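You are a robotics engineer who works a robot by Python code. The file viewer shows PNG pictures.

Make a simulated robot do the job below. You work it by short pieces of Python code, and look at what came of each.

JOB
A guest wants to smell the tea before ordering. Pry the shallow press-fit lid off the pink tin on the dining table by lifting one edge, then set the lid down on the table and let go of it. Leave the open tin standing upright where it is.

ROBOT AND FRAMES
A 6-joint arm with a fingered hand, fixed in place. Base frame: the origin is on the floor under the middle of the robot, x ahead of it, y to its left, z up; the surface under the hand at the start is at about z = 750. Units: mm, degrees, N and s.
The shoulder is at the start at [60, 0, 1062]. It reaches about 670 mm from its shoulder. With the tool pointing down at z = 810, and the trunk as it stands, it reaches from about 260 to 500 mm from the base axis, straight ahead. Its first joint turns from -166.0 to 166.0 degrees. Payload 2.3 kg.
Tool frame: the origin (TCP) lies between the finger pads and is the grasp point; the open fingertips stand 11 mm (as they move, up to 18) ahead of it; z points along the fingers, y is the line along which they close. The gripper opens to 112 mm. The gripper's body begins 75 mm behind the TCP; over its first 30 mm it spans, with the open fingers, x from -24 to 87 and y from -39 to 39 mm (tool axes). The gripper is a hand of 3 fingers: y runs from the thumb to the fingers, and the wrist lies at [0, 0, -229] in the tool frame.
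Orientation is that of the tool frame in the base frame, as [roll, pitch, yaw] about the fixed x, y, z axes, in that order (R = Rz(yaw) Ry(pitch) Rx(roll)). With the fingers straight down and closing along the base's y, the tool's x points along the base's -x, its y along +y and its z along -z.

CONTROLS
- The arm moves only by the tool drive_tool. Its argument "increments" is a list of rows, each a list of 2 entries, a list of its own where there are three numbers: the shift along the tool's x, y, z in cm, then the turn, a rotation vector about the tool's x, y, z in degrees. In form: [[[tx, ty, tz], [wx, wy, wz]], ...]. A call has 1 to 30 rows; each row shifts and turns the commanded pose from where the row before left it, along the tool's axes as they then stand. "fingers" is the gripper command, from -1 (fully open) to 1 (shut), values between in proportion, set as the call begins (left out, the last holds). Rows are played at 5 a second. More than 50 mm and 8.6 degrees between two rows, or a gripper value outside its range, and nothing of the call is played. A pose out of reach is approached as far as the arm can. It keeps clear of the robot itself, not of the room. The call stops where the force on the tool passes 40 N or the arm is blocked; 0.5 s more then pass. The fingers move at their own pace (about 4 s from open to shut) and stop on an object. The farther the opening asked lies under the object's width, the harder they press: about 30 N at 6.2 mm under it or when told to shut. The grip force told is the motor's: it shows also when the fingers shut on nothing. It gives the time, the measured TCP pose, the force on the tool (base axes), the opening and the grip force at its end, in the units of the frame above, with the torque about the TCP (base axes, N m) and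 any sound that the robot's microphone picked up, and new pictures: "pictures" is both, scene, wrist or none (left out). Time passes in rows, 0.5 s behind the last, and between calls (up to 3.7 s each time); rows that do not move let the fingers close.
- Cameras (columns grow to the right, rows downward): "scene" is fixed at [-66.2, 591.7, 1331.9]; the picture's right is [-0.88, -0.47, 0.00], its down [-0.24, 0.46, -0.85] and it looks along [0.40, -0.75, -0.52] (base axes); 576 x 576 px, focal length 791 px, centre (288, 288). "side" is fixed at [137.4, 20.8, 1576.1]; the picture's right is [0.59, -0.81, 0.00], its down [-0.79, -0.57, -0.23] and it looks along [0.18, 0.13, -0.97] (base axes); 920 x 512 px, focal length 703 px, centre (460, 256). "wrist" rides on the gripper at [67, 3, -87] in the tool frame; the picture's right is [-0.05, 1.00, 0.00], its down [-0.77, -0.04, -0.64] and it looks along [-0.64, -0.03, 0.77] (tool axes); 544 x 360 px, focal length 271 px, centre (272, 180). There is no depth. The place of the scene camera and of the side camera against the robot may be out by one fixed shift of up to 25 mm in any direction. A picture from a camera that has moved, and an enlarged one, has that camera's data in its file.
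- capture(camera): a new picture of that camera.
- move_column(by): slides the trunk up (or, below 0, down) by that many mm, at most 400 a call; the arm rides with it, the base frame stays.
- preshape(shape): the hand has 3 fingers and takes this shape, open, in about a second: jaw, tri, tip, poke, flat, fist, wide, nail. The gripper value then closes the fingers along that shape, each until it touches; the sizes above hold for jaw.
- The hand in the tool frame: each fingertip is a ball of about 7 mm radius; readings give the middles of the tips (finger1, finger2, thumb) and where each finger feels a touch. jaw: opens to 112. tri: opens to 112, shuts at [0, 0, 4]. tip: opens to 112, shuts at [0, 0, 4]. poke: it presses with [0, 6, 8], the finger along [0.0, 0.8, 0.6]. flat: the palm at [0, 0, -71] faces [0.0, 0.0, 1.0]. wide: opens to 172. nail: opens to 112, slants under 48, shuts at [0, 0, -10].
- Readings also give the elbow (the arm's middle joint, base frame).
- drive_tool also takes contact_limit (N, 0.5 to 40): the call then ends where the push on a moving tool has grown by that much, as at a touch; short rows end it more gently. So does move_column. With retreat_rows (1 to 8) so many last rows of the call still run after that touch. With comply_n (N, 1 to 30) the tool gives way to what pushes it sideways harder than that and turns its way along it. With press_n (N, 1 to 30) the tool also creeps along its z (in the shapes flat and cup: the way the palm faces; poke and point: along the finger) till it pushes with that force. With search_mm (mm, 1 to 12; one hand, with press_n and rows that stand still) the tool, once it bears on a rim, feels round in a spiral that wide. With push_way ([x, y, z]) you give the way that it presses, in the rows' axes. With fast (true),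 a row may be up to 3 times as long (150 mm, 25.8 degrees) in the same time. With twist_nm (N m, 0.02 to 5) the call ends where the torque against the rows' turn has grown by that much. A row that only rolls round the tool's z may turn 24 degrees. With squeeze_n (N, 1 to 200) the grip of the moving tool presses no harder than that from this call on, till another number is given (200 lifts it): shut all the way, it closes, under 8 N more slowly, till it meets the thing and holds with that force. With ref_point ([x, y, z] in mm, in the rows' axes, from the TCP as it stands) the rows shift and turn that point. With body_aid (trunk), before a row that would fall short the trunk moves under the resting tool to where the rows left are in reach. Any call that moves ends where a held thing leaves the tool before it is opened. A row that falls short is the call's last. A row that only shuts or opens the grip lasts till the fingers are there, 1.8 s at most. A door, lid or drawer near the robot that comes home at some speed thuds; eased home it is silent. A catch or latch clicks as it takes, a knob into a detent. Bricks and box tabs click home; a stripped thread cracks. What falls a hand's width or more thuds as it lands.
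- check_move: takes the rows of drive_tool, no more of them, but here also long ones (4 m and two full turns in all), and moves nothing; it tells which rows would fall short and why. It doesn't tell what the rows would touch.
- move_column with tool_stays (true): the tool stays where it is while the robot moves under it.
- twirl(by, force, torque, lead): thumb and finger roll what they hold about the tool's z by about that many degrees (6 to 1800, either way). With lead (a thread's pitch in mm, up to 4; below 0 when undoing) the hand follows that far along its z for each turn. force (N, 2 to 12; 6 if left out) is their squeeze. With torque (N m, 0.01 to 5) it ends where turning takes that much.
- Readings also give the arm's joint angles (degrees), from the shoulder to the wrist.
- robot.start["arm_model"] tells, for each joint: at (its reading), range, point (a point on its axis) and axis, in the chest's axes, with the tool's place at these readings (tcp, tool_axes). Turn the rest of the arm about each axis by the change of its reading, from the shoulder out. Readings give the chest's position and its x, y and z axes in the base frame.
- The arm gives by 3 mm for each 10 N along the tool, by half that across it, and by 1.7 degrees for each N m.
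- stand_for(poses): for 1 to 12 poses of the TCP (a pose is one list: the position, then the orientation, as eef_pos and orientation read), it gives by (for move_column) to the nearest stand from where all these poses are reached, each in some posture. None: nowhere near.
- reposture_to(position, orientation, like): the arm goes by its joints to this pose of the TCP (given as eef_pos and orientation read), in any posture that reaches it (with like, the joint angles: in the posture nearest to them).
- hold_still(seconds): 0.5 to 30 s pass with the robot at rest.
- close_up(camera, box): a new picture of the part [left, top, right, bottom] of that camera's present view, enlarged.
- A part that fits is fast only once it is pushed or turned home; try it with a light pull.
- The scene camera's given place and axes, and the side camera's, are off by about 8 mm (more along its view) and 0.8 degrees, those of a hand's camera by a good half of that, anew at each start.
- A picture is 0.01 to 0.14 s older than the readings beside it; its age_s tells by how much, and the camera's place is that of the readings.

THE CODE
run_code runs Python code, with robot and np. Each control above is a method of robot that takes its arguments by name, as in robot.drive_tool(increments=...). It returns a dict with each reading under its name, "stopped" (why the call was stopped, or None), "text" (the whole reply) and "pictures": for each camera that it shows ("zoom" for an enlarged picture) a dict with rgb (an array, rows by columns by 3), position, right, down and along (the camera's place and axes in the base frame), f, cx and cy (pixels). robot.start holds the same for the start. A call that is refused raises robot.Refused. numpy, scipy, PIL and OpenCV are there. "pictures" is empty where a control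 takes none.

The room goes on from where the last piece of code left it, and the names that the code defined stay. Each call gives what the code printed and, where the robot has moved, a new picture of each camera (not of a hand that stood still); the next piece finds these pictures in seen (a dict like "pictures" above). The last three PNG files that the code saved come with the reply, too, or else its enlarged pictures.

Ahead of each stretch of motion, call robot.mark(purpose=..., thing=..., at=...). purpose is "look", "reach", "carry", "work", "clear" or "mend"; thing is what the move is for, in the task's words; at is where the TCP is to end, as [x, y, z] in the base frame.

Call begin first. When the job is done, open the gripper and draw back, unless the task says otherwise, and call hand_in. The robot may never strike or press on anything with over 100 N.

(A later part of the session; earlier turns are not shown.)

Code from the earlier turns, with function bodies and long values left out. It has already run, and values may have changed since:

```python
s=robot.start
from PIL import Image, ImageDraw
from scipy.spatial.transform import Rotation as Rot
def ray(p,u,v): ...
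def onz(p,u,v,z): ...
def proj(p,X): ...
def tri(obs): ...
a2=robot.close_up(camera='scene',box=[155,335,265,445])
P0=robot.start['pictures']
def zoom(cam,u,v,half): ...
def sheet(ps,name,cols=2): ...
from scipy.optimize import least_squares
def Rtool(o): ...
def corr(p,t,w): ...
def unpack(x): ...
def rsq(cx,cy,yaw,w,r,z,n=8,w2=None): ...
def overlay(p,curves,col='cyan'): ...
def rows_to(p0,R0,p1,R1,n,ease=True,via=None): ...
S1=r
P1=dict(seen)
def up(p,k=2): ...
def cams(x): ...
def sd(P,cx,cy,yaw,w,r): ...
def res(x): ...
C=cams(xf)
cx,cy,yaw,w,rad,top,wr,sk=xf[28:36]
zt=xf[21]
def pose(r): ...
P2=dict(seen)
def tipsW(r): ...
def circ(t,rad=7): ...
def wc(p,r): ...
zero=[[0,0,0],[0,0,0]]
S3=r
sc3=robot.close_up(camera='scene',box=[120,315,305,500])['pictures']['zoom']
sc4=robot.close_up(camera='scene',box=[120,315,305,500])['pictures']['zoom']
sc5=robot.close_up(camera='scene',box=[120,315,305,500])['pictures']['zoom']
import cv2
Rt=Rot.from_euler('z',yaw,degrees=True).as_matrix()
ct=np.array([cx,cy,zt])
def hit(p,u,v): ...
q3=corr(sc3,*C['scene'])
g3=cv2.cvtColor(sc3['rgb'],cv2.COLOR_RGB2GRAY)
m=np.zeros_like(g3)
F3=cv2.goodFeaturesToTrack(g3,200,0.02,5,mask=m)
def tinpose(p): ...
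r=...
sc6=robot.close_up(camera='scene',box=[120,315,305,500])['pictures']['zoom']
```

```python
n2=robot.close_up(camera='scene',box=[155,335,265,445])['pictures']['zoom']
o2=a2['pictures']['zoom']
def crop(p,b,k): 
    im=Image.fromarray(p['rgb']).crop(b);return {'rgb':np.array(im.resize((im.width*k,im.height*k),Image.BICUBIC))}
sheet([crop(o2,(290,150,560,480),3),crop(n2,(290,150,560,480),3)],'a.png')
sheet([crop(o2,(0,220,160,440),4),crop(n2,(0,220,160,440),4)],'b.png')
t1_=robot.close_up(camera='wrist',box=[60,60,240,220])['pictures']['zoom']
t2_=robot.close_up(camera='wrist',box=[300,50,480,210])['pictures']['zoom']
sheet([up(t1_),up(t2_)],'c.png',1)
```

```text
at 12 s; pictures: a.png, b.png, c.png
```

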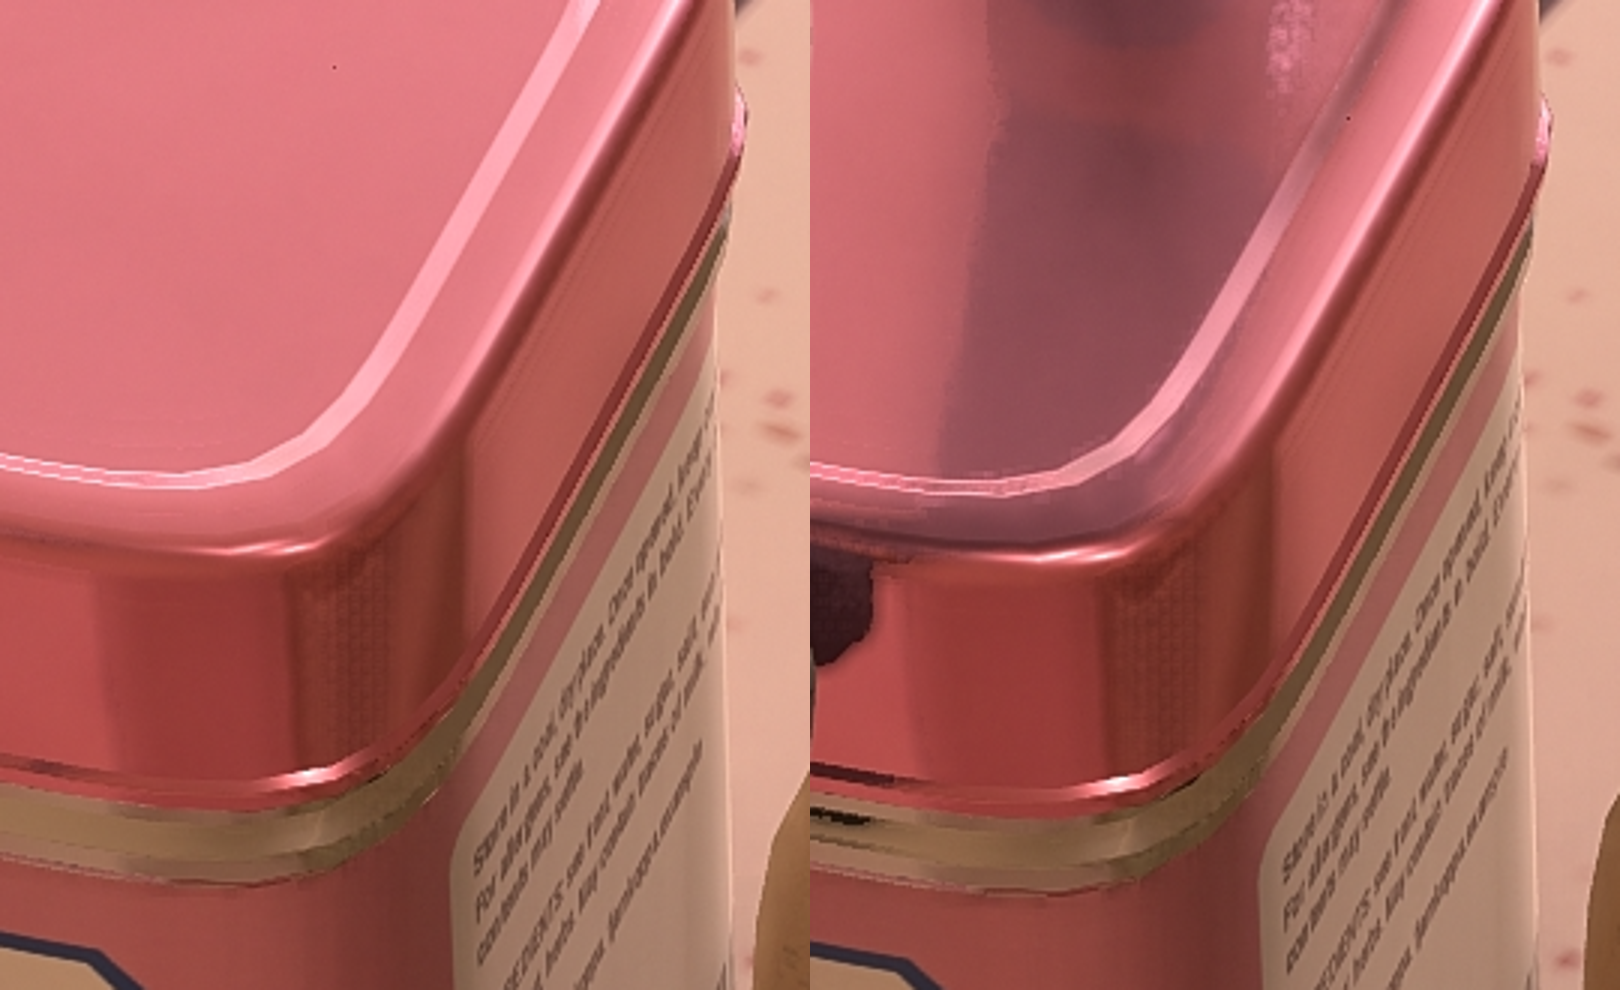

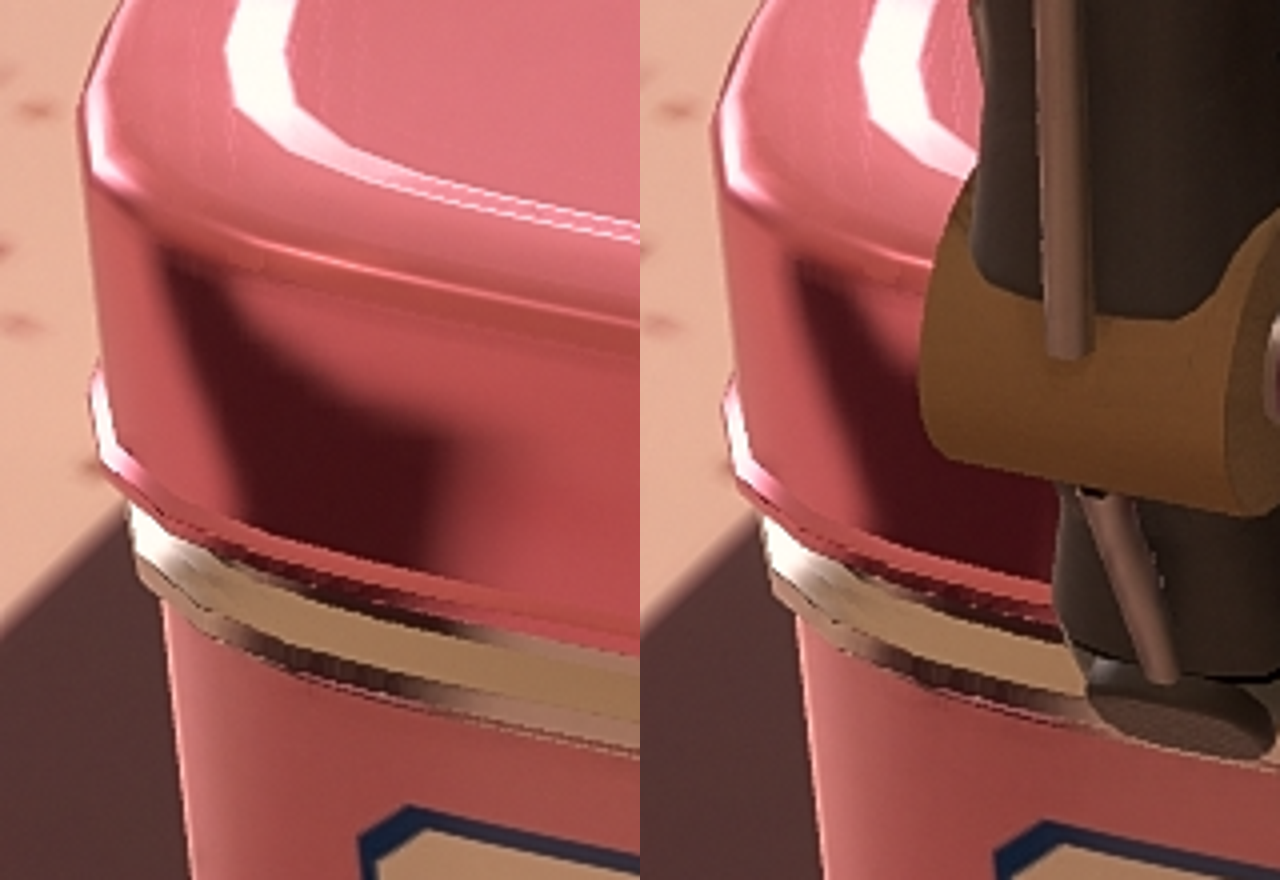

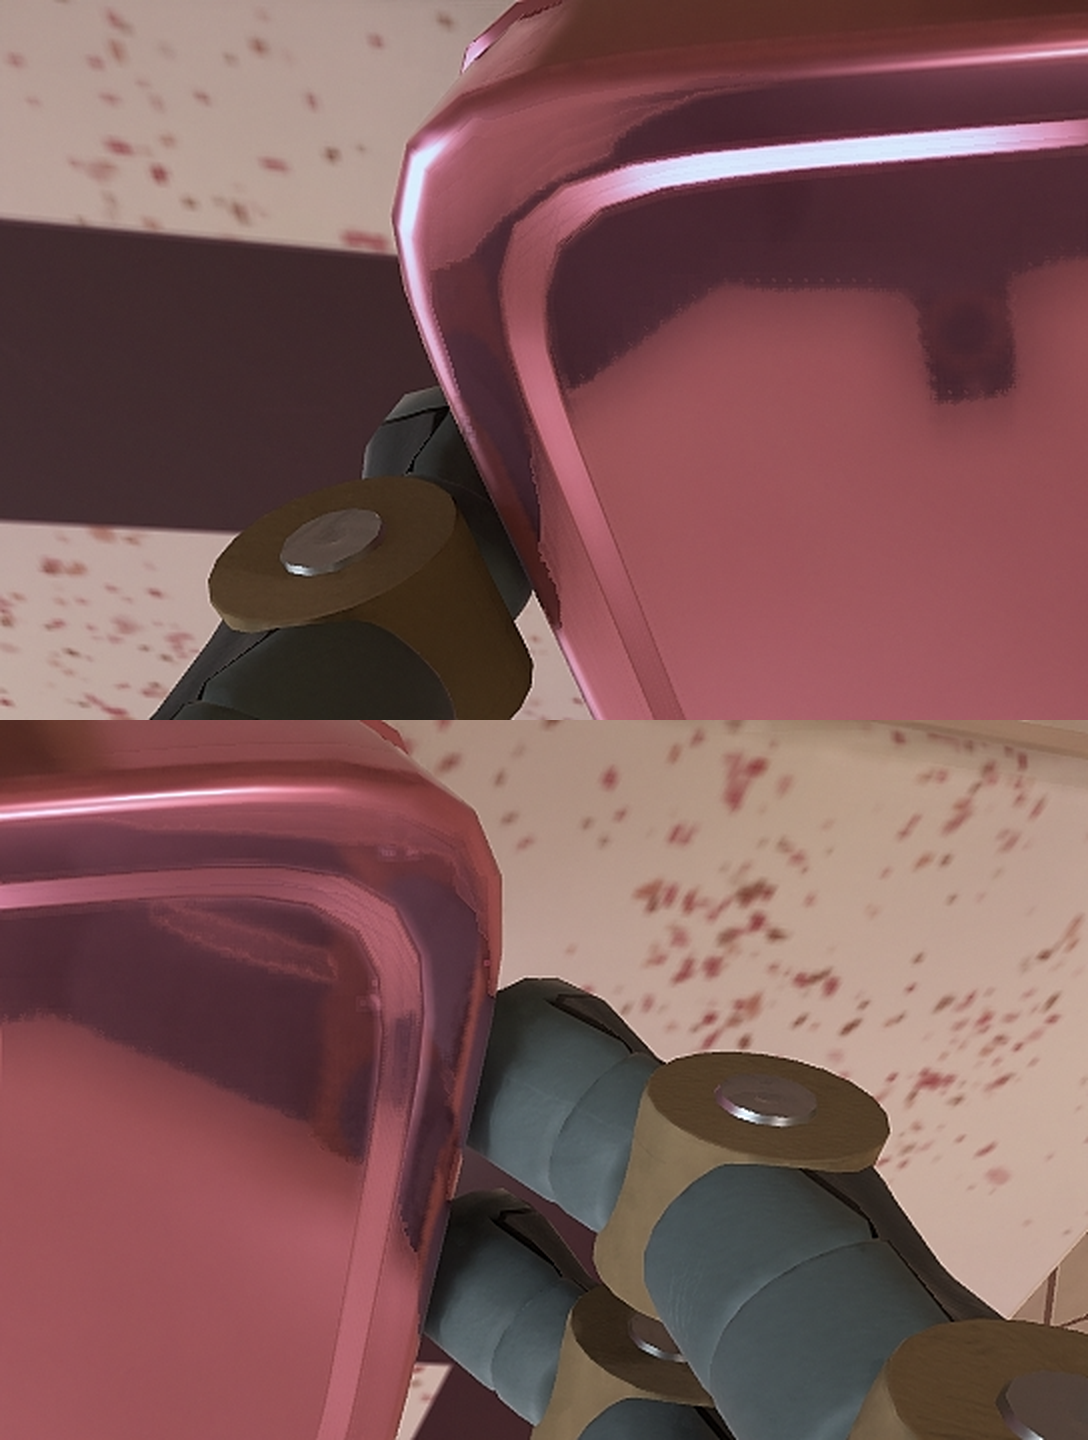

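```python
def show(r):
    for k in('stopped','time_s','eef_pos','orientation','force','mean force','moment','opening','grasp_force','fingertips','touch','joint angles'):
        if k in r: print(k,r[k])
    for k in r:
        if k not in S3 and k!='pictures': print('EXTRA',k,r[k])
def look():
    p=robot.close_up(camera='scene',box=[120,315,305,500])['pictures']['zoom'];print(tinpose(p));return p
r=robot.drive_tool(increments=[[[0,0.02,0],[-0.7,0,0]]]*4+[zero]*2,ref_point=[0,-40,3])
show(r);S7=r;sc7=look()
```

```text
stopped None
time_s 13.2
eef_pos [263.5, 118.0, 861.1]
orientation [171.0, 0.3, -167.6]
force [1.0, -5.1, 11.3]
mean force [0.72, -4.99, 11.32]
moment [-1.02, -0.21, 0.0]
opening 69.3
grasp_force 30.3
fingertips [[9.4, 42.4, 4.8], [-10.1, 40.8, 5.2], [0.1, -47.9, 2.3]]
touch [[10.0, 38.0, 4.0], [-10.3, 37.5, 4.0], [0.0, -44.0, 3.1]]
joint angles [-21.3, 21.1, 0.0, 133.9, 14.3, 28.8, -108.1]
(array([-0.27,  5.36,  1.2 ,  1.99,  0.04,  0.15]), np.float64(0.10148760784147726))
at 13 s; pictures: scene, wrist, side, 048_zoom.png
```

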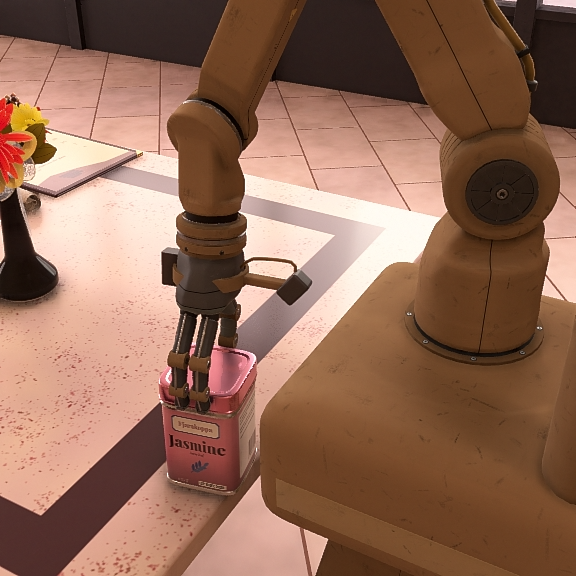

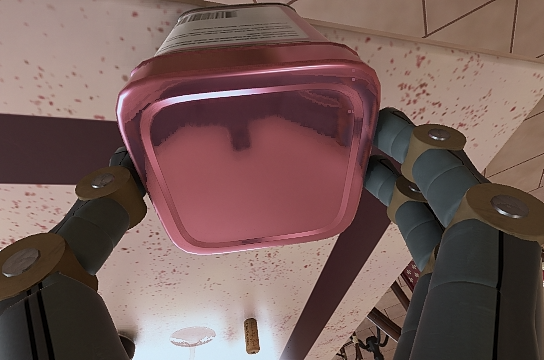

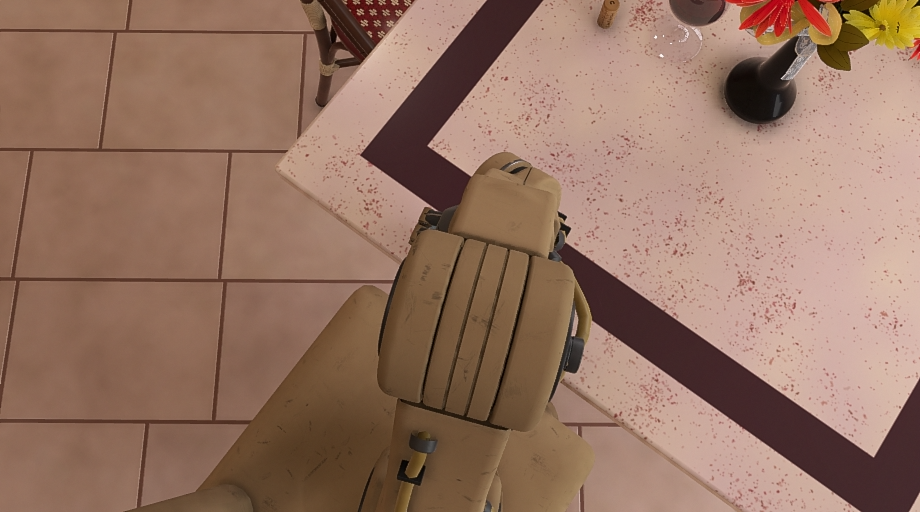

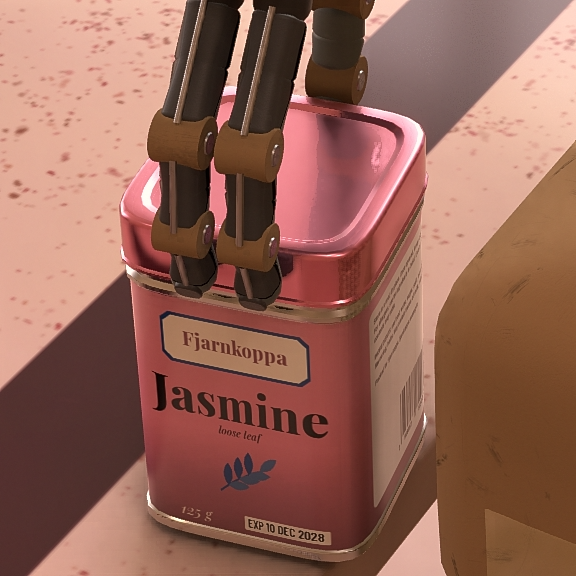

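```python
def trow(r,d_tin,rot=(0,0,0),n=1):
    R=pose(r)[1];d=R.T@(Rt@np.array(d_tin,float))/10/n
    return [[d.tolist(),(np.array(rot,float)/n).tolist()]]*n
r=robot.drive_tool(increments=trow(S7,[0,2.5,-4.0],n=4)+[zero]*2)
show(r);S8=r;sc8=look()
```

```text
stopped None
time_s 14.5
eef_pos [263.6, 121.4, 857.8]
orientation [170.7, 0.2, -167.6]
force [1.5, -3.0, 11.4]
mean force [1.8, -2.29, 13.87]
moment [-0.76, -0.13, -0.04]
opening 69.6
grasp_force 30.0
fingertips [[10.2, 41.7, 3.8], [-10.4, 42.1, 5.2], [0.1, -47.9, 2.3]]
touch [[10.4, 38.1, 4.1], [-9.8, 37.6, 4.0], [0.3, -44.2, 1.7]]
joint angles [-21.8, 22.1, 0.0, 133.7, 15.9, 28.1, -108.8]
(array([-0.16,  5.44,  0.01, -0.1 , -0.02,  0.28]), np.float64(0.04152949130411798))
at 15 s; pictures: scene, wrist, side, 051_zoom.png
```

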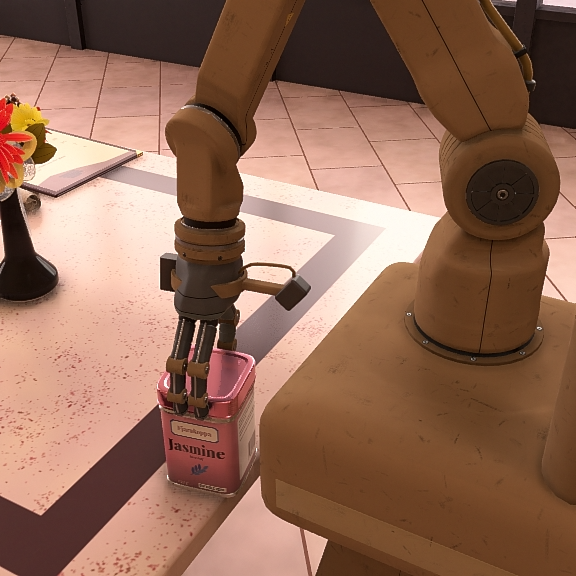

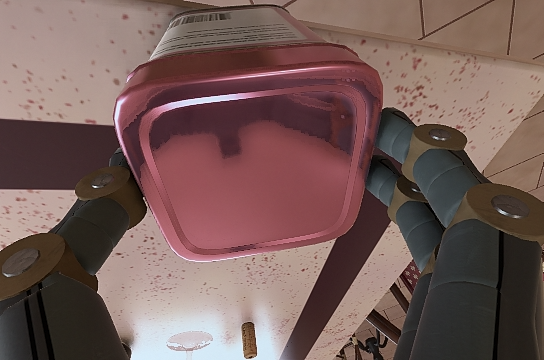

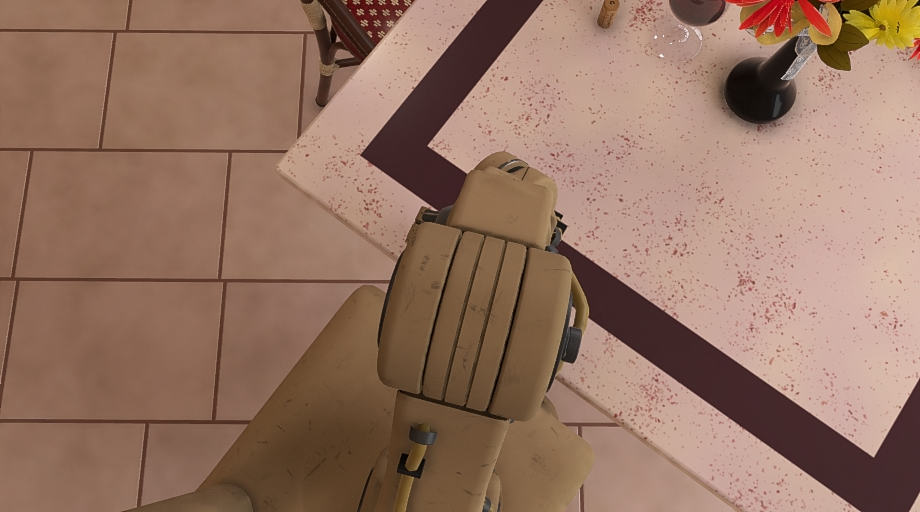

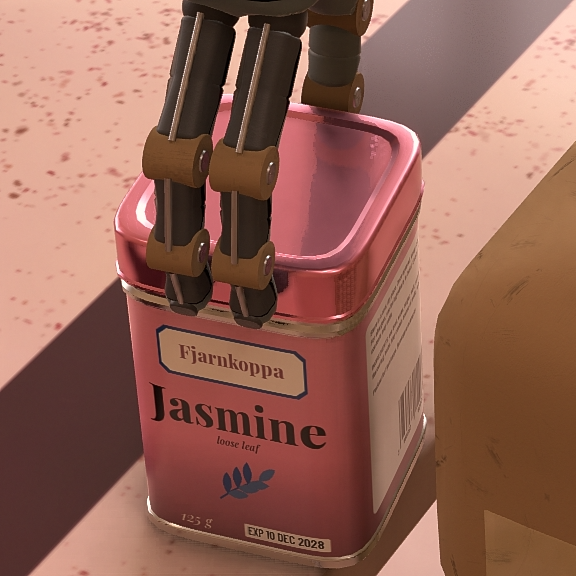

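```python
robot.mark(purpose='work',thing='lid of the pink tin',at=[264,120,861])
r=robot.drive_tool(increments=trow(S8,[0,-1.5,7.5],rot=[5,0,0],n=6)+[zero]*3)
show(r);S9=r;sc9=look()
```

```text
stopped None
time_s 16.4
eef_pos [264.8, 124.0, 860.8]
orientation [174.1, -0.3, -167.7]
force [0.2, -0.4, 0.6]
mean force [-0.06, -0.3, 0.14]
moment [0.01, 0.0, 0.02]
opening 69.6
grasp_force 29.9
fingertips [[10.2, 41.7, 3.8], [-10.4, 42.1, 5.2], [-0.1, -47.8, 3.2]]
touch [[9.9, 38.6, 4.4], [-9.6, 38.5, 3.9], [-0.6, -43.5, 2.7]]
joint angles [-25.2, 21.3, 0.0, 132.2, 5.9, 30.2, -97.0]
(array([-0.52,  3.97,  3.74, -1.78,  0.45,  0.19]), np.float64(0.09544425952111624))
at 16 s; pictures: scene, wrist, side, 054_zoom.png
```

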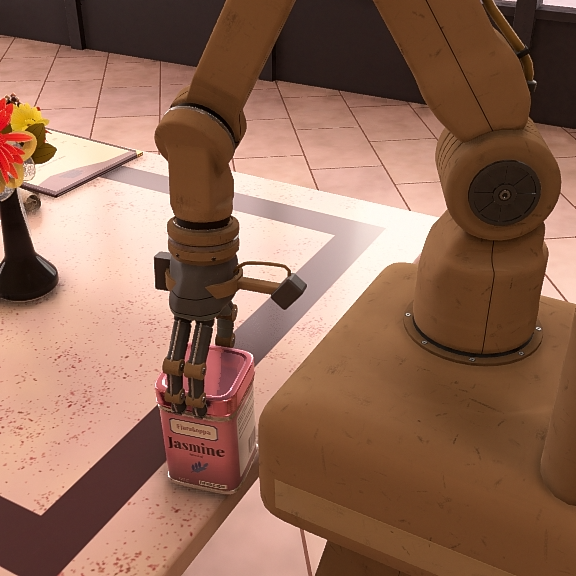

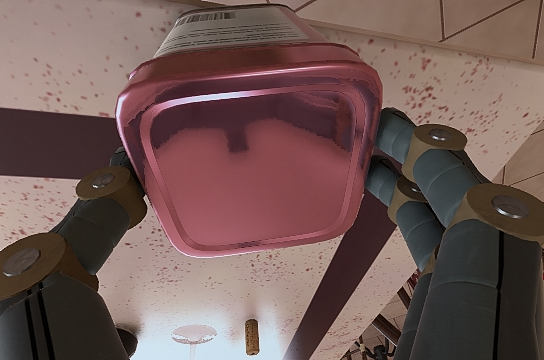

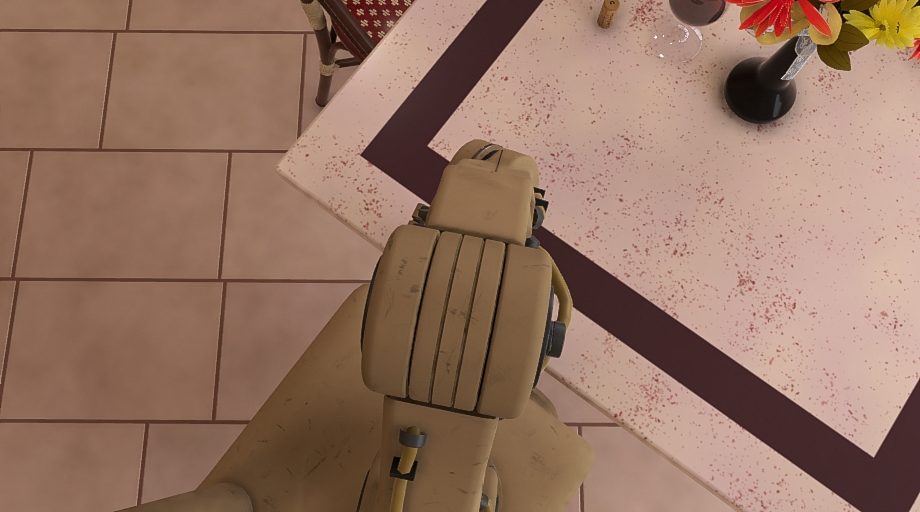

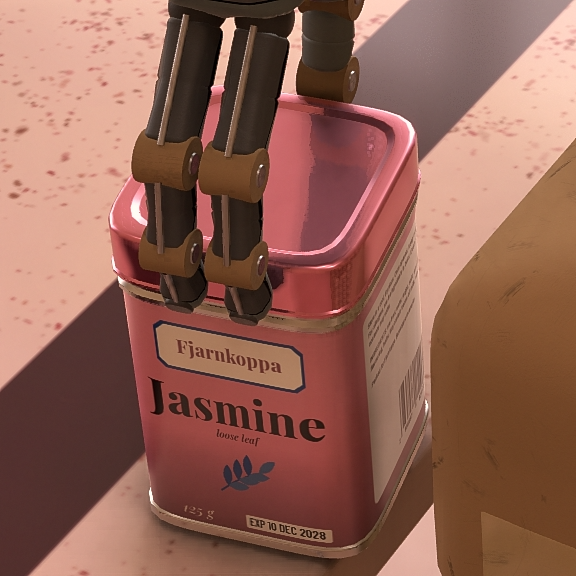

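```python
from scipy.ndimage import map_coordinates,gaussian_filter
# wrist camera in the tool frame
def wtool(p,r):
    P,R=pose(r);q=wc(p,r);o=dict(q);o['position']=R.T@(q['position']-P)
    for k in('right','down','along'): o[k]=R.T@q[k]
    return o
WT=wtool(P1['wrist'],S1);print(WT['position'],wtool(P0['wrist'],s)['position'])
def wt(p):
    o=dict(WT)
    for k in('rgb','f','cx','cy'): o[k]=p[k]
    return o
# lid model points (lid frame: origin top centre, tin axes), with outward directions
tt=np.linspace(-20,20,11);M_=[];N_=[]
for t in tt:
    M_+=[[t,w/2,-1.5],[t,-w/2,-1.5],[w/2,t,-1.5],[-w/2-.75,t,-sk]];N_+=[[0,1,0],[0,-1,0],[1,0,0],[-1,0,0]]
M_=np.array(M_);N_=np.array(N_,float)
def lidfit(p,x0,draw=None):
    q=wt(p);im=p['rgb'].astype(float);pk=gaussian_filter((im[...,0]-im[...,1])/(im[...,0]+im[...,1]+10),0.7)
    x=np.array(x0,float)
    T=lambda x,X:(Rot.from_rotvec(np.radians(x[3:])).as_matrix()@np.diag([-1,1,-1])@X.T).T+x[:3]
    for rng in(12,6,3,3):
        U=proj(q,T(x,M_));tan=proj(q,T(x,M_+np.cross(N_,[0,0,1])))-U;n=np.c_[tan[:,1],-tan[:,0]];n/=np.linalg.norm(n,axis=1)[:,None]
        n*=np.sign(((proj(q,T(x,M_+N_))-U)*n).sum(1))[:,None]
        ss=np.arange(-rng,rng+.01,.25);Q=U[:,None]+n[:,None]*ss[None,:,None]
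        v=map_coordinates(pk,[Q[...,1]-.5,Q[...,0]-.5],order=3,mode='nearest');g=-np.gradient(v,axis=1);E=U+n*ss[g.argmax(1)][:,None]
        f=least_squares(lambda x:((proj(q,T(x,M_))-E)*n).sum(1),x,loss='cauchy',f_scale=.5);x=f.x
    if draw: Image.fromarray(overlay(up(q),[T(x,rsq(0,0,0,w,rad,z)) for z in(-1.5,-sk)])['rgb']).save(draw)
    return x,np.median(np.abs(f.fun))
P9=dict(seen)
print(lidfit(P1['wrist'],[0,2,43,0,0,2]));print(lidfit(P2['wrist'],[0,-1,-5,0,0,0]));print(lidfit(P9['wrist'],[0,-3,-12,8,0,0],'a.png'))
def onx(q,u,v,x):
    o,d=ray(q,u,v);return o+d*(x-o[0])/d[0]
print('thumb knuckle',onx(WT,103,181,11.5),onx(WT,20,262,12.5),'finger',onx(WT,440,133,20),onx(WT,510,206,21))
for ph in(25,40):
    Rp=Rtool([180,0,192.2])@Rot.from_euler('y',-ph,degrees=True).as_matrix()
    print(ph,Rp[:,2],robot.check_move(increments=rows_to(*pose(S9),[268,115,848],Rp,8))['text'])
```

```text
[ 58.14   4.82 -78.69] [ 57.73   4.46 -80.17]
(array([ 0.7 ,  2.21, 44.72, -1.38, -1.83,  1.48]), np.float64(0.2102073612731457))
(array([-1.52, -0.15, -3.61, -1.48, -0.89,  0.18]), np.float64(0.20489460834874224))
(array([-1.59, -1.59, -9.94,  5.93,  0.51, -0.29]), np.float64(0.24803660405122685))
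thumb knuckle [ 11.5  -44.39 -20.07] [ 12.5  -48.35 -46.64] finger [ 20.    47.77 -16.32] [ 21.    46.69 -44.18]
25 [ 0.41  0.09 -0.91] would fall short: row 5, 6 (row 5: joint 3 at its end (1 is at the shoulder); short by 2.0 mm and 4.0 degrees; the last pose is in reach with the trunk moved by -150.0 mm; with body_aid the robot looks for a place from which the rows are in reach)
fingertips at the last pose, as now bent (base frame): [[251.0, 154.0, 841.0], [269.0, 157.0, 848.0], [278.0, 67.0, 846.0]]
40 [ 0.63  0.14 -0.77] would fall short: row 4, 5, 6, 7, 8 (row 4: joint 3 at its end (1 is at the shoulder); short by 3.0 mm and 7.0 degrees; the last pose is in reach with the trunk moved by -200.0 mm; with body_aid the robot looks for a place from which the rows are in reach)
fingertips at the last pose, as now bent (base frame): [[253.0, 154.0, 839.0], [268.0, 157.0, 851.0], [278.0, 67.0, 847.0]]
at 16 s; pictures: scene, wrist, side, a.png
```

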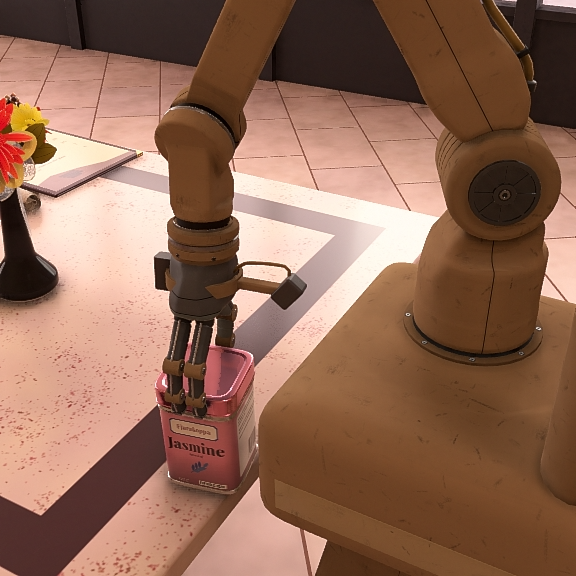

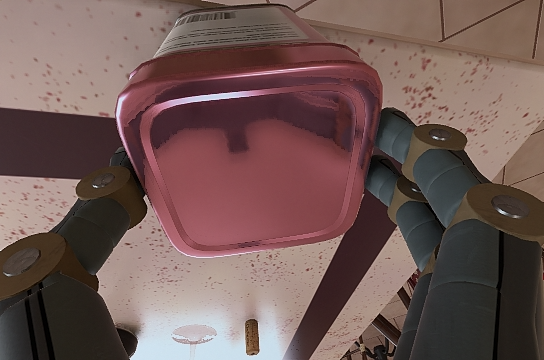

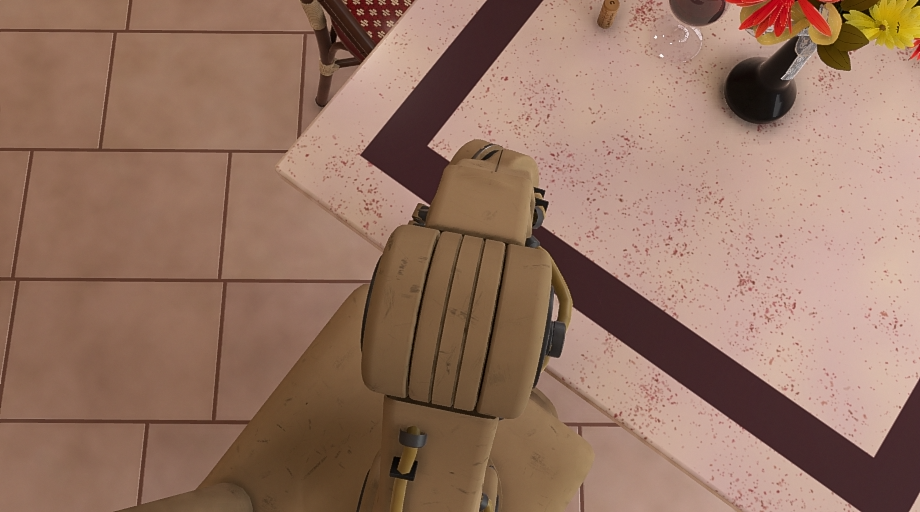

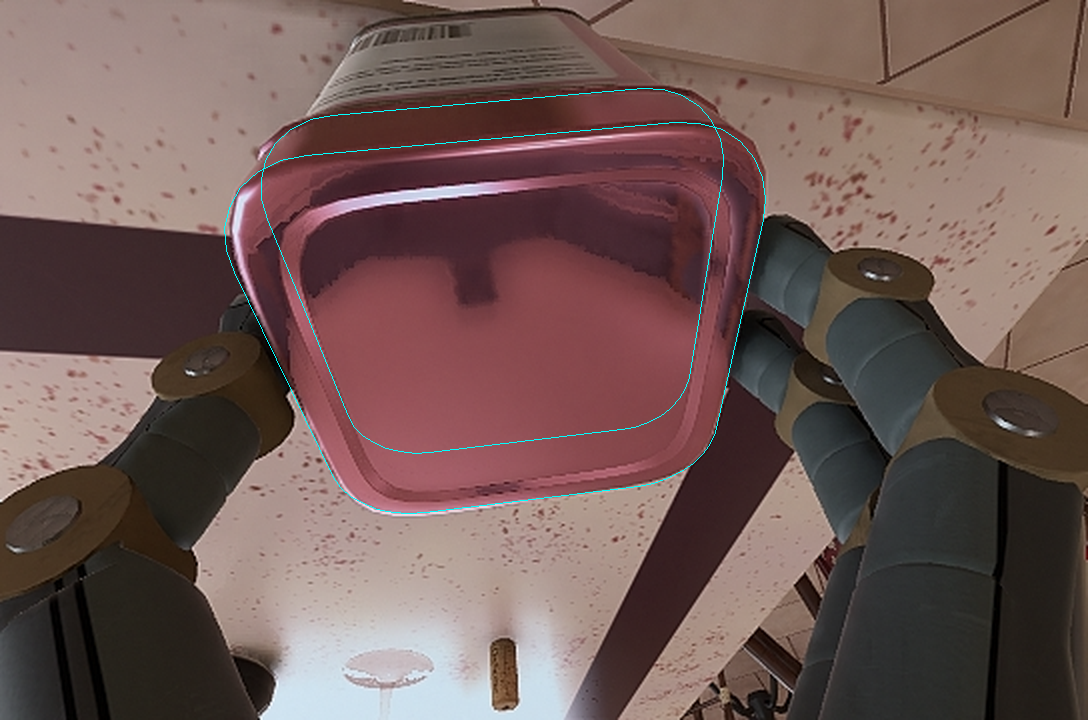

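```python
for ph in(22,35,50):
    Rp=Rtool([180,0,192.2])@Rot.from_euler('x',-8,degrees=True).as_matrix()@Rot.from_euler('y',ph,degrees=True).as_matrix()
    print(ph,Rp[:,2],robot.check_move(increments=rows_to(*pose(S9),[270,115,846],Rp,10))['text'])
robot.mark(purpose='mend',thing='pink tin',at=[269,115,857])
r=robot.drive_tool(increments=trow(S9,[2.5,-8.5,-1.5],rot=[-1.8,0,0],n=3)+trow(S9,[0.3,-0.9,-2.5],n=2)+[zero]*2)
show(r);S10=r;sc10=look()
```

```text
22 [-0.39  0.05 -0.92] every row is in reach
fingertips at the last pose, as now bent (base frame): [[249.0, 153.0, 853.0], [266.0, 157.0, 844.0], [277.0, 68.0, 837.0]]
35 [-0.58 -0.01 -0.81] every row is in reach
fingertips at the last pose, as now bent (base frame): [[249.0, 152.0, 855.0], [265.0, 157.0, 843.0], [277.0, 68.0, 838.0]]
50 [-0.77 -0.07 -0.64] every row is in reach
fingertips at the last pose, as now bent (base frame): [[251.0, 152.0, 858.0], [262.0, 157.0, 842.0], [276.0, 68.0, 838.0]]
stopped None
time_s 17.9
eef_pos [267.6, 114.7, 858.2]
orientation [172.6, -0.2, -167.6]
force [-1.8, 1.2, 2.1]
mean force [-0.55, 1.45, 2.02]
moment [0.01, 0.04, 0.01]
opening 69.6
grasp_force 30.0
fingertips [[10.2, 41.7, 3.8], [-10.4, 42.1, 5.2], [-0.1, -47.8, 3.2]]
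touch [[9.7, 37.7, 4.0], [-10.6, 38.5, 4.8], [0.7, -44.1, 2.9]]
joint angles [-21.3, 22.2, 0.0, 132.6, 10.3, 29.3, -104.6]
(array([ 2.56, -3.06, -0.39, -0.11,  0.04,  0.15]), np.float64(0.043226443935054704))
at 18 s; pictures: scene, wrist, side, 063_zoom.png
```

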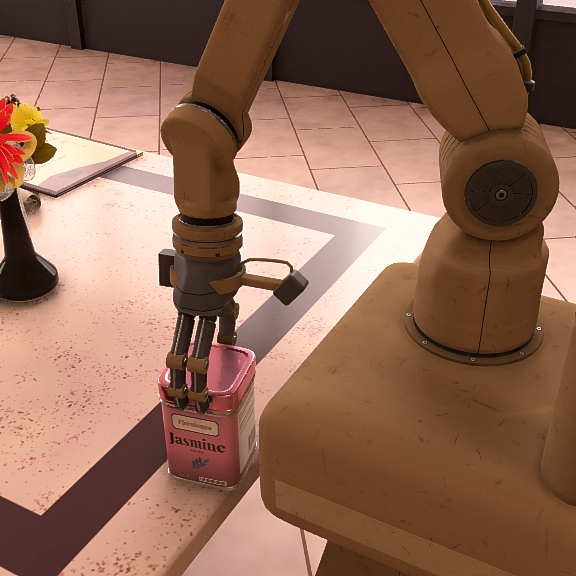

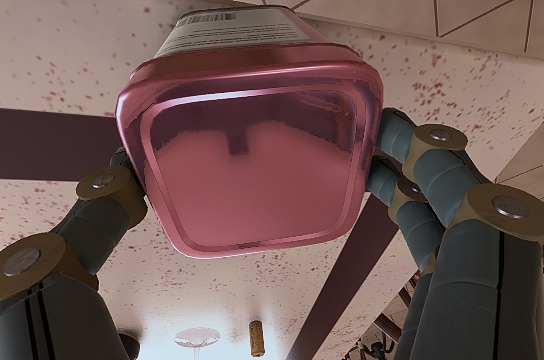

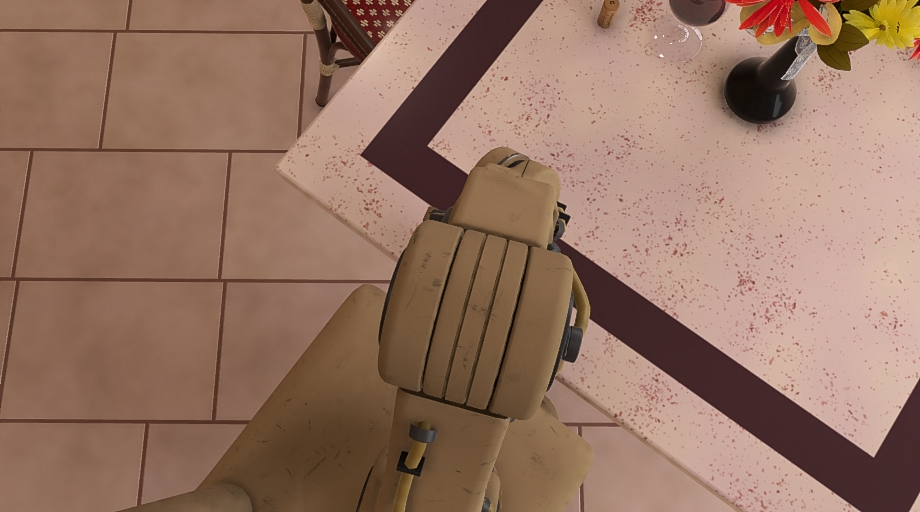

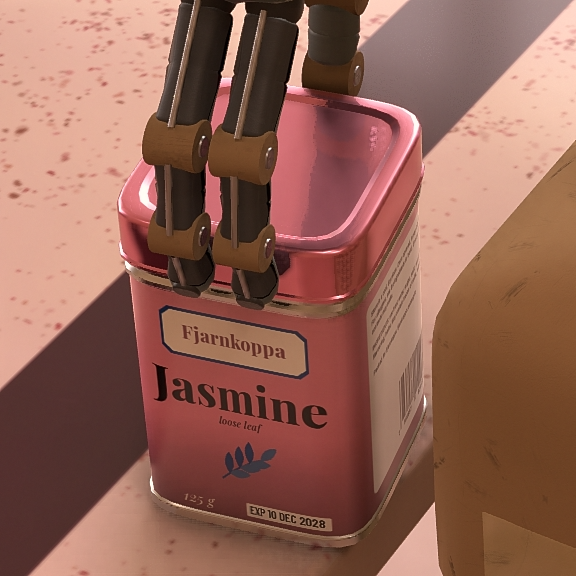

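```python
Rx=lambda a_:Rot.from_euler('x',a_,degrees=True).as_matrix()
Ry=lambda a_:Rot.from_euler('y',a_,degrees=True).as_matrix()
Rn=Rtool([180,0,192.4])@Rx(-3)@Ry(24)
pc,Rc=pose(S10);Rc=Rtool([172.5,0,192.4])
pn=pc+Rt@np.array([3.2,-3.0,0]);pn[2]=848.9-(Rn@np.array([10,42.5,4]))[2]+0.4
print(pn,[(pn+Rn@np.array(t)) for t in([10,42.5,4],[-10,42,4],[0,-46.5,3.5])])
robot.mark(purpose='reach',thing='rim of the lid of the pink tin',at=pn.tolist())
r=robot.drive_tool(increments=[zero]*3+rows_to(pc,Rc,pn,Rn,6),fingers=-0.6)
show(r);S11=r;sc11=look()
print(lidfit(robot.capture(camera='wrist')['pictures']['wrist'],[11,0,-20,3,-24,0],'a.png'))
```

```text
[271.35 112.43 846.66] [array([251.73, 151.55, 849.3 ]), array([269.59, 155.4 , 841.15]), array([279.9 ,  66.93, 841.04])]
stopped None
time_s 21.0
eef_pos [271.6, 112.4, 846.0]
orientation [176.6, -24.1, -166.3]
force [-0.4, -0.2, 0.2]
moment [0.01, 0.01, 0.0]
opening 90.8
grasp_force 0.1
fingertips [[10.6, 51.7, 4.7], [-10.2, 51.2, 5.2], [0.0, -52.0, 3.8]]
joint angles [-21.4, 43.7, 0.0, 100.0, -11.9, 70.7, -106.3]
(array([ 2.52, -2.95,  0.08, -0.45, -0.04,  0.25]), np.float64(0.20924661303683934))
(array([ 10.52,   0.86, -19.75,  -0.13, -21.06,  -1.52]), np.float64(0.858205194152704))
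at 21 s; pictures: scene, wrist, side, a.png
```

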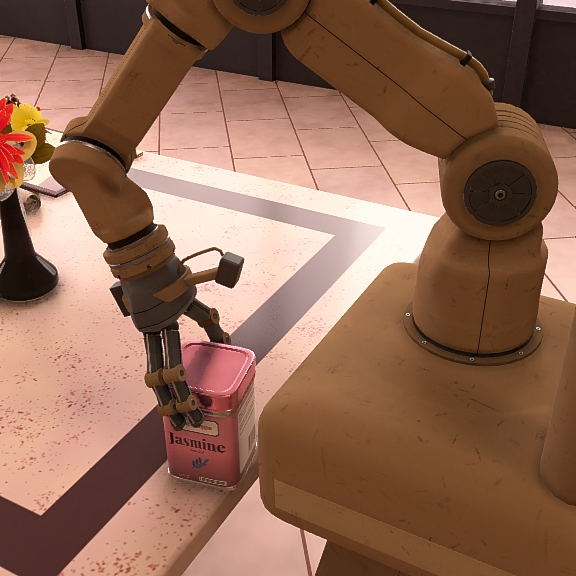

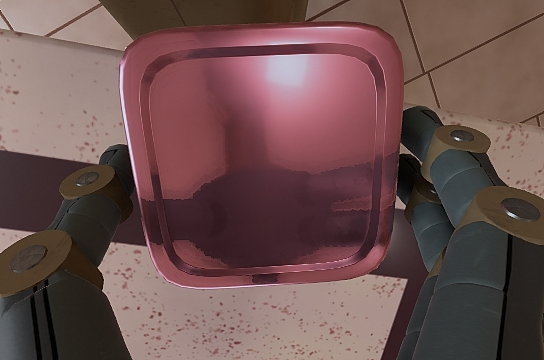

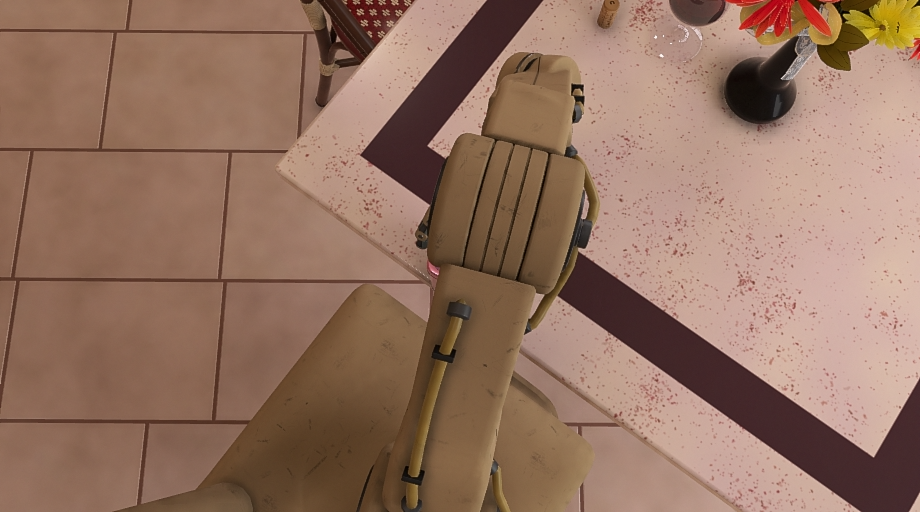

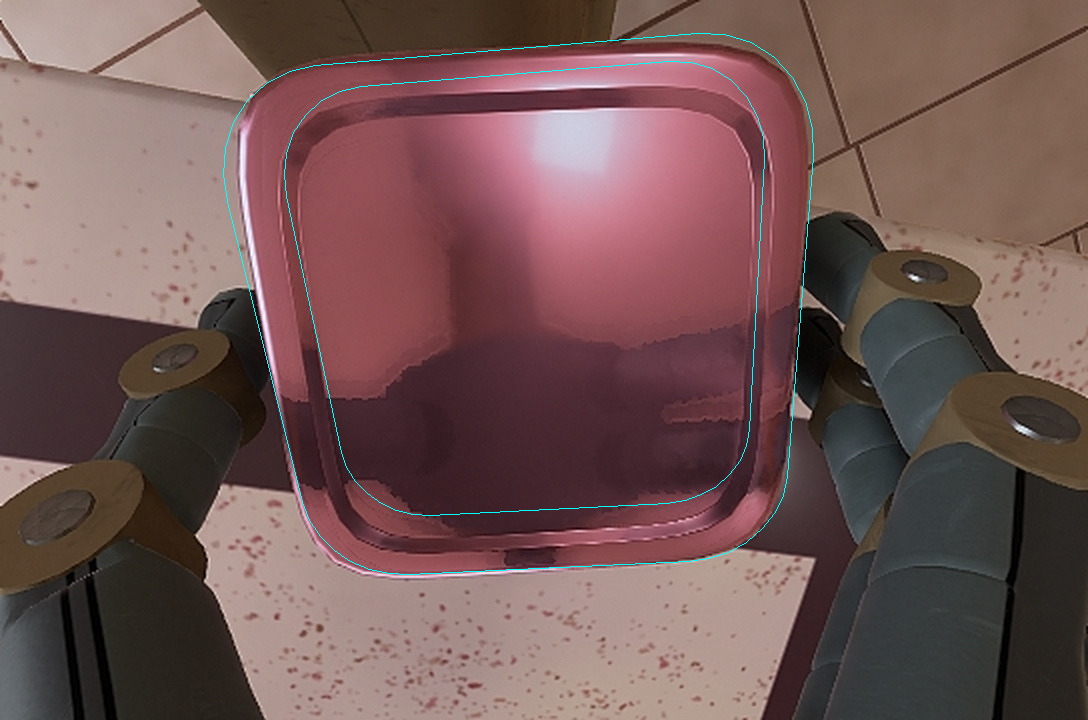

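```python
r=robot.drive_tool(increments=[zero]*3,fingers=1,squeeze_n=35)
show(r);S12=r;sc12=look()
z12=robot.close_up(camera='scene',box=[155,335,255,435])['pictures']['zoom']
```

```text
stopped None
time_s 23.0
eef_pos [271.7, 112.0, 845.6]
orientation [176.6, -24.0, -166.3]
force [-1.2, 0.5, 0.4]
mean force [-0.23, 0.29, 0.01]
moment [0.02, -0.01, 0.03]
opening 70.6
grasp_force 30.3
fingertips [[10.1, 46.1, 4.4], [-10.3, 41.4, 3.9], [-0.5, -41.9, 3.7]]
touch [[9.3, 42.1, 4.6], [-8.8, 41.4, -2.3], [-0.2, -39.1, -6.2]]
joint angles [-21.3, 43.7, 0.0, 100.1, -11.8, 70.4, -106.3]
(array([ 3.71, -3.61,  0.25, -0.93, -0.47,  0.59]), np.float64(0.20411658397574683))
at 23 s; pictures: scene, wrist, side, 070_zoom.png, 071_zoom.png
```

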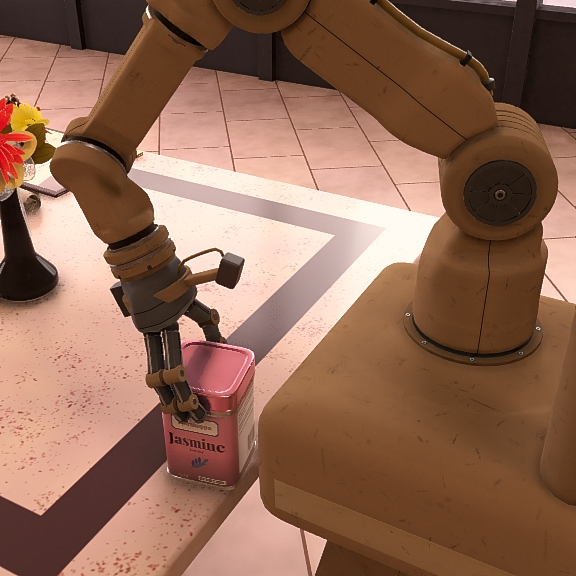

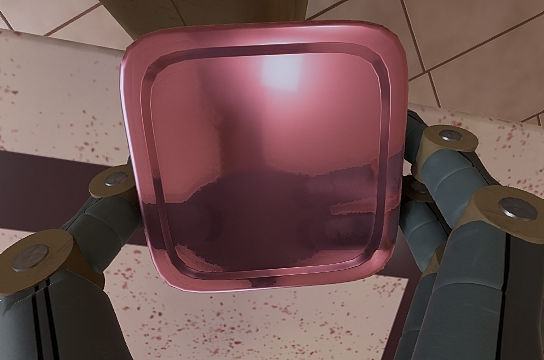

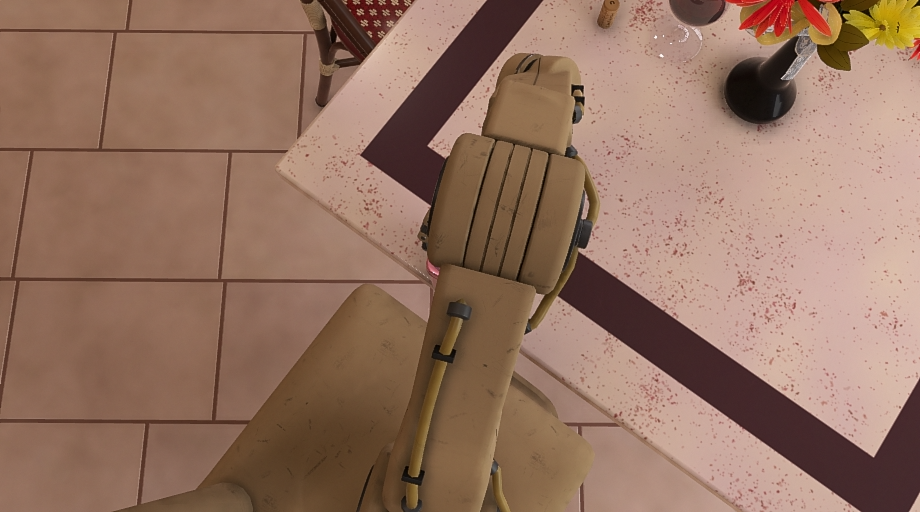

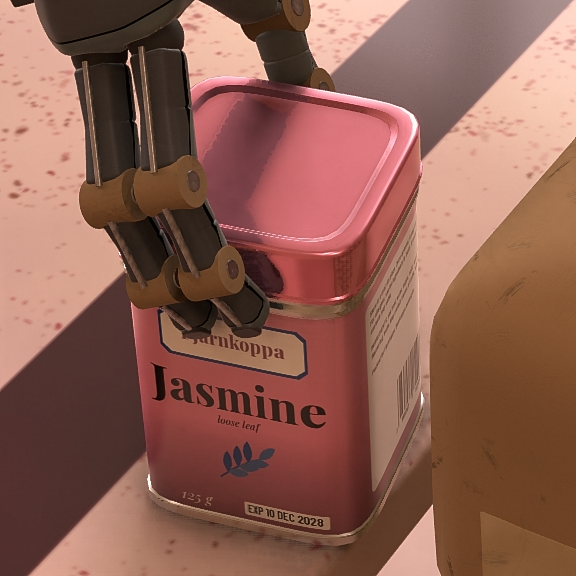

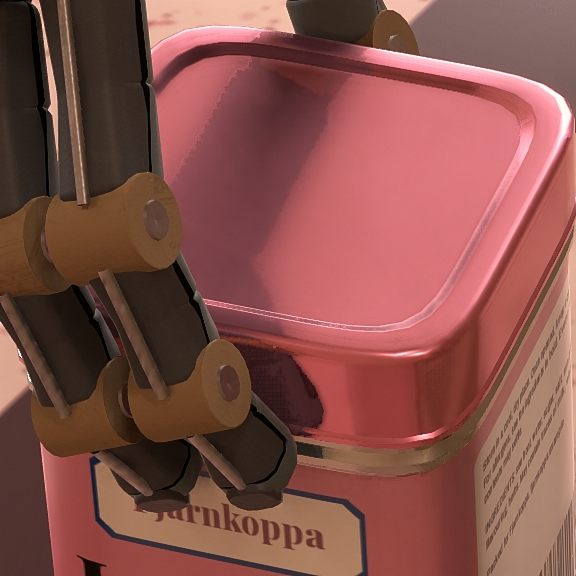

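```python
def prow(R,d_tin,rot_tin,piv,n):
    # rows that turn about a tool point by a rotation vector in the tin's axes and shift it
    rows=[];piv=np.array(piv,float);dR=Rot.from_rotvec(np.radians(Rt@np.array(rot_tin,float))/n).as_matrix();d=Rt@np.array(d_tin,float)/n
    for i in range(n):
        R2=dR@R;dp=d+R@piv-R2@piv
        rows.append([(R.T@dp/10).tolist(),np.degrees(Rot.from_matrix(R.T@R2).as_rotvec()).tolist()]);R=R2
    return rows,R
robot.mark(purpose='work',thing='lid of the pink tin',at=[270,112,842])
ra,Rcm=prow(Rn,[0,0,-2.5],[0,0,0],[10,39,4],2)
rb,Rcm=prow(Rcm,[0,0,0.5],[1.5,12,0],[10,39,4],7);print(rb[0])
r=robot.drive_tool(increments=ra+rb+[zero]*2)
show(r);S13=r;sc13=look()
z13=robot.close_up(camera='scene',box=[155,335,265,445])['pictures']['zoom']
```

```text
[[-0.009042876207356899, -0.001046562362999143, 0.04008871144662181], [-0.24341637203098782, 1.7103616998715419, -0.010256850920935602]]
stopped None
time_s 25.2
eef_pos [271.9, 111.4, 843.3]
orientation [174.6, -35.7, -165.6]
force [-1.3, -0.5, 9.1]
mean force [-0.88, -0.33, 9.77]
moment [-0.11, -0.26, 0.0]
opening 69.7
grasp_force 30.6
fingertips [[10.1, 46.1, 4.4], [-10.3, 41.4, 3.9], [0.3, -41.1, 2.7]]
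touch [[9.6, 42.1, 4.0], [-8.8, 38.8, 2.3], [1.2, -38.3, -7.2]]
joint angles [-19.4, 55.6, 0.0, 83.0, -18.5, 91.5, -115.1]
(array([ 4.04, -4.91, -2.79, -0.15,  0.05,  0.97]), np.float64(0.48722391420619715))
at 25 s; pictures: scene, wrist, side, 074_zoom.png, 075_zoom.png
```

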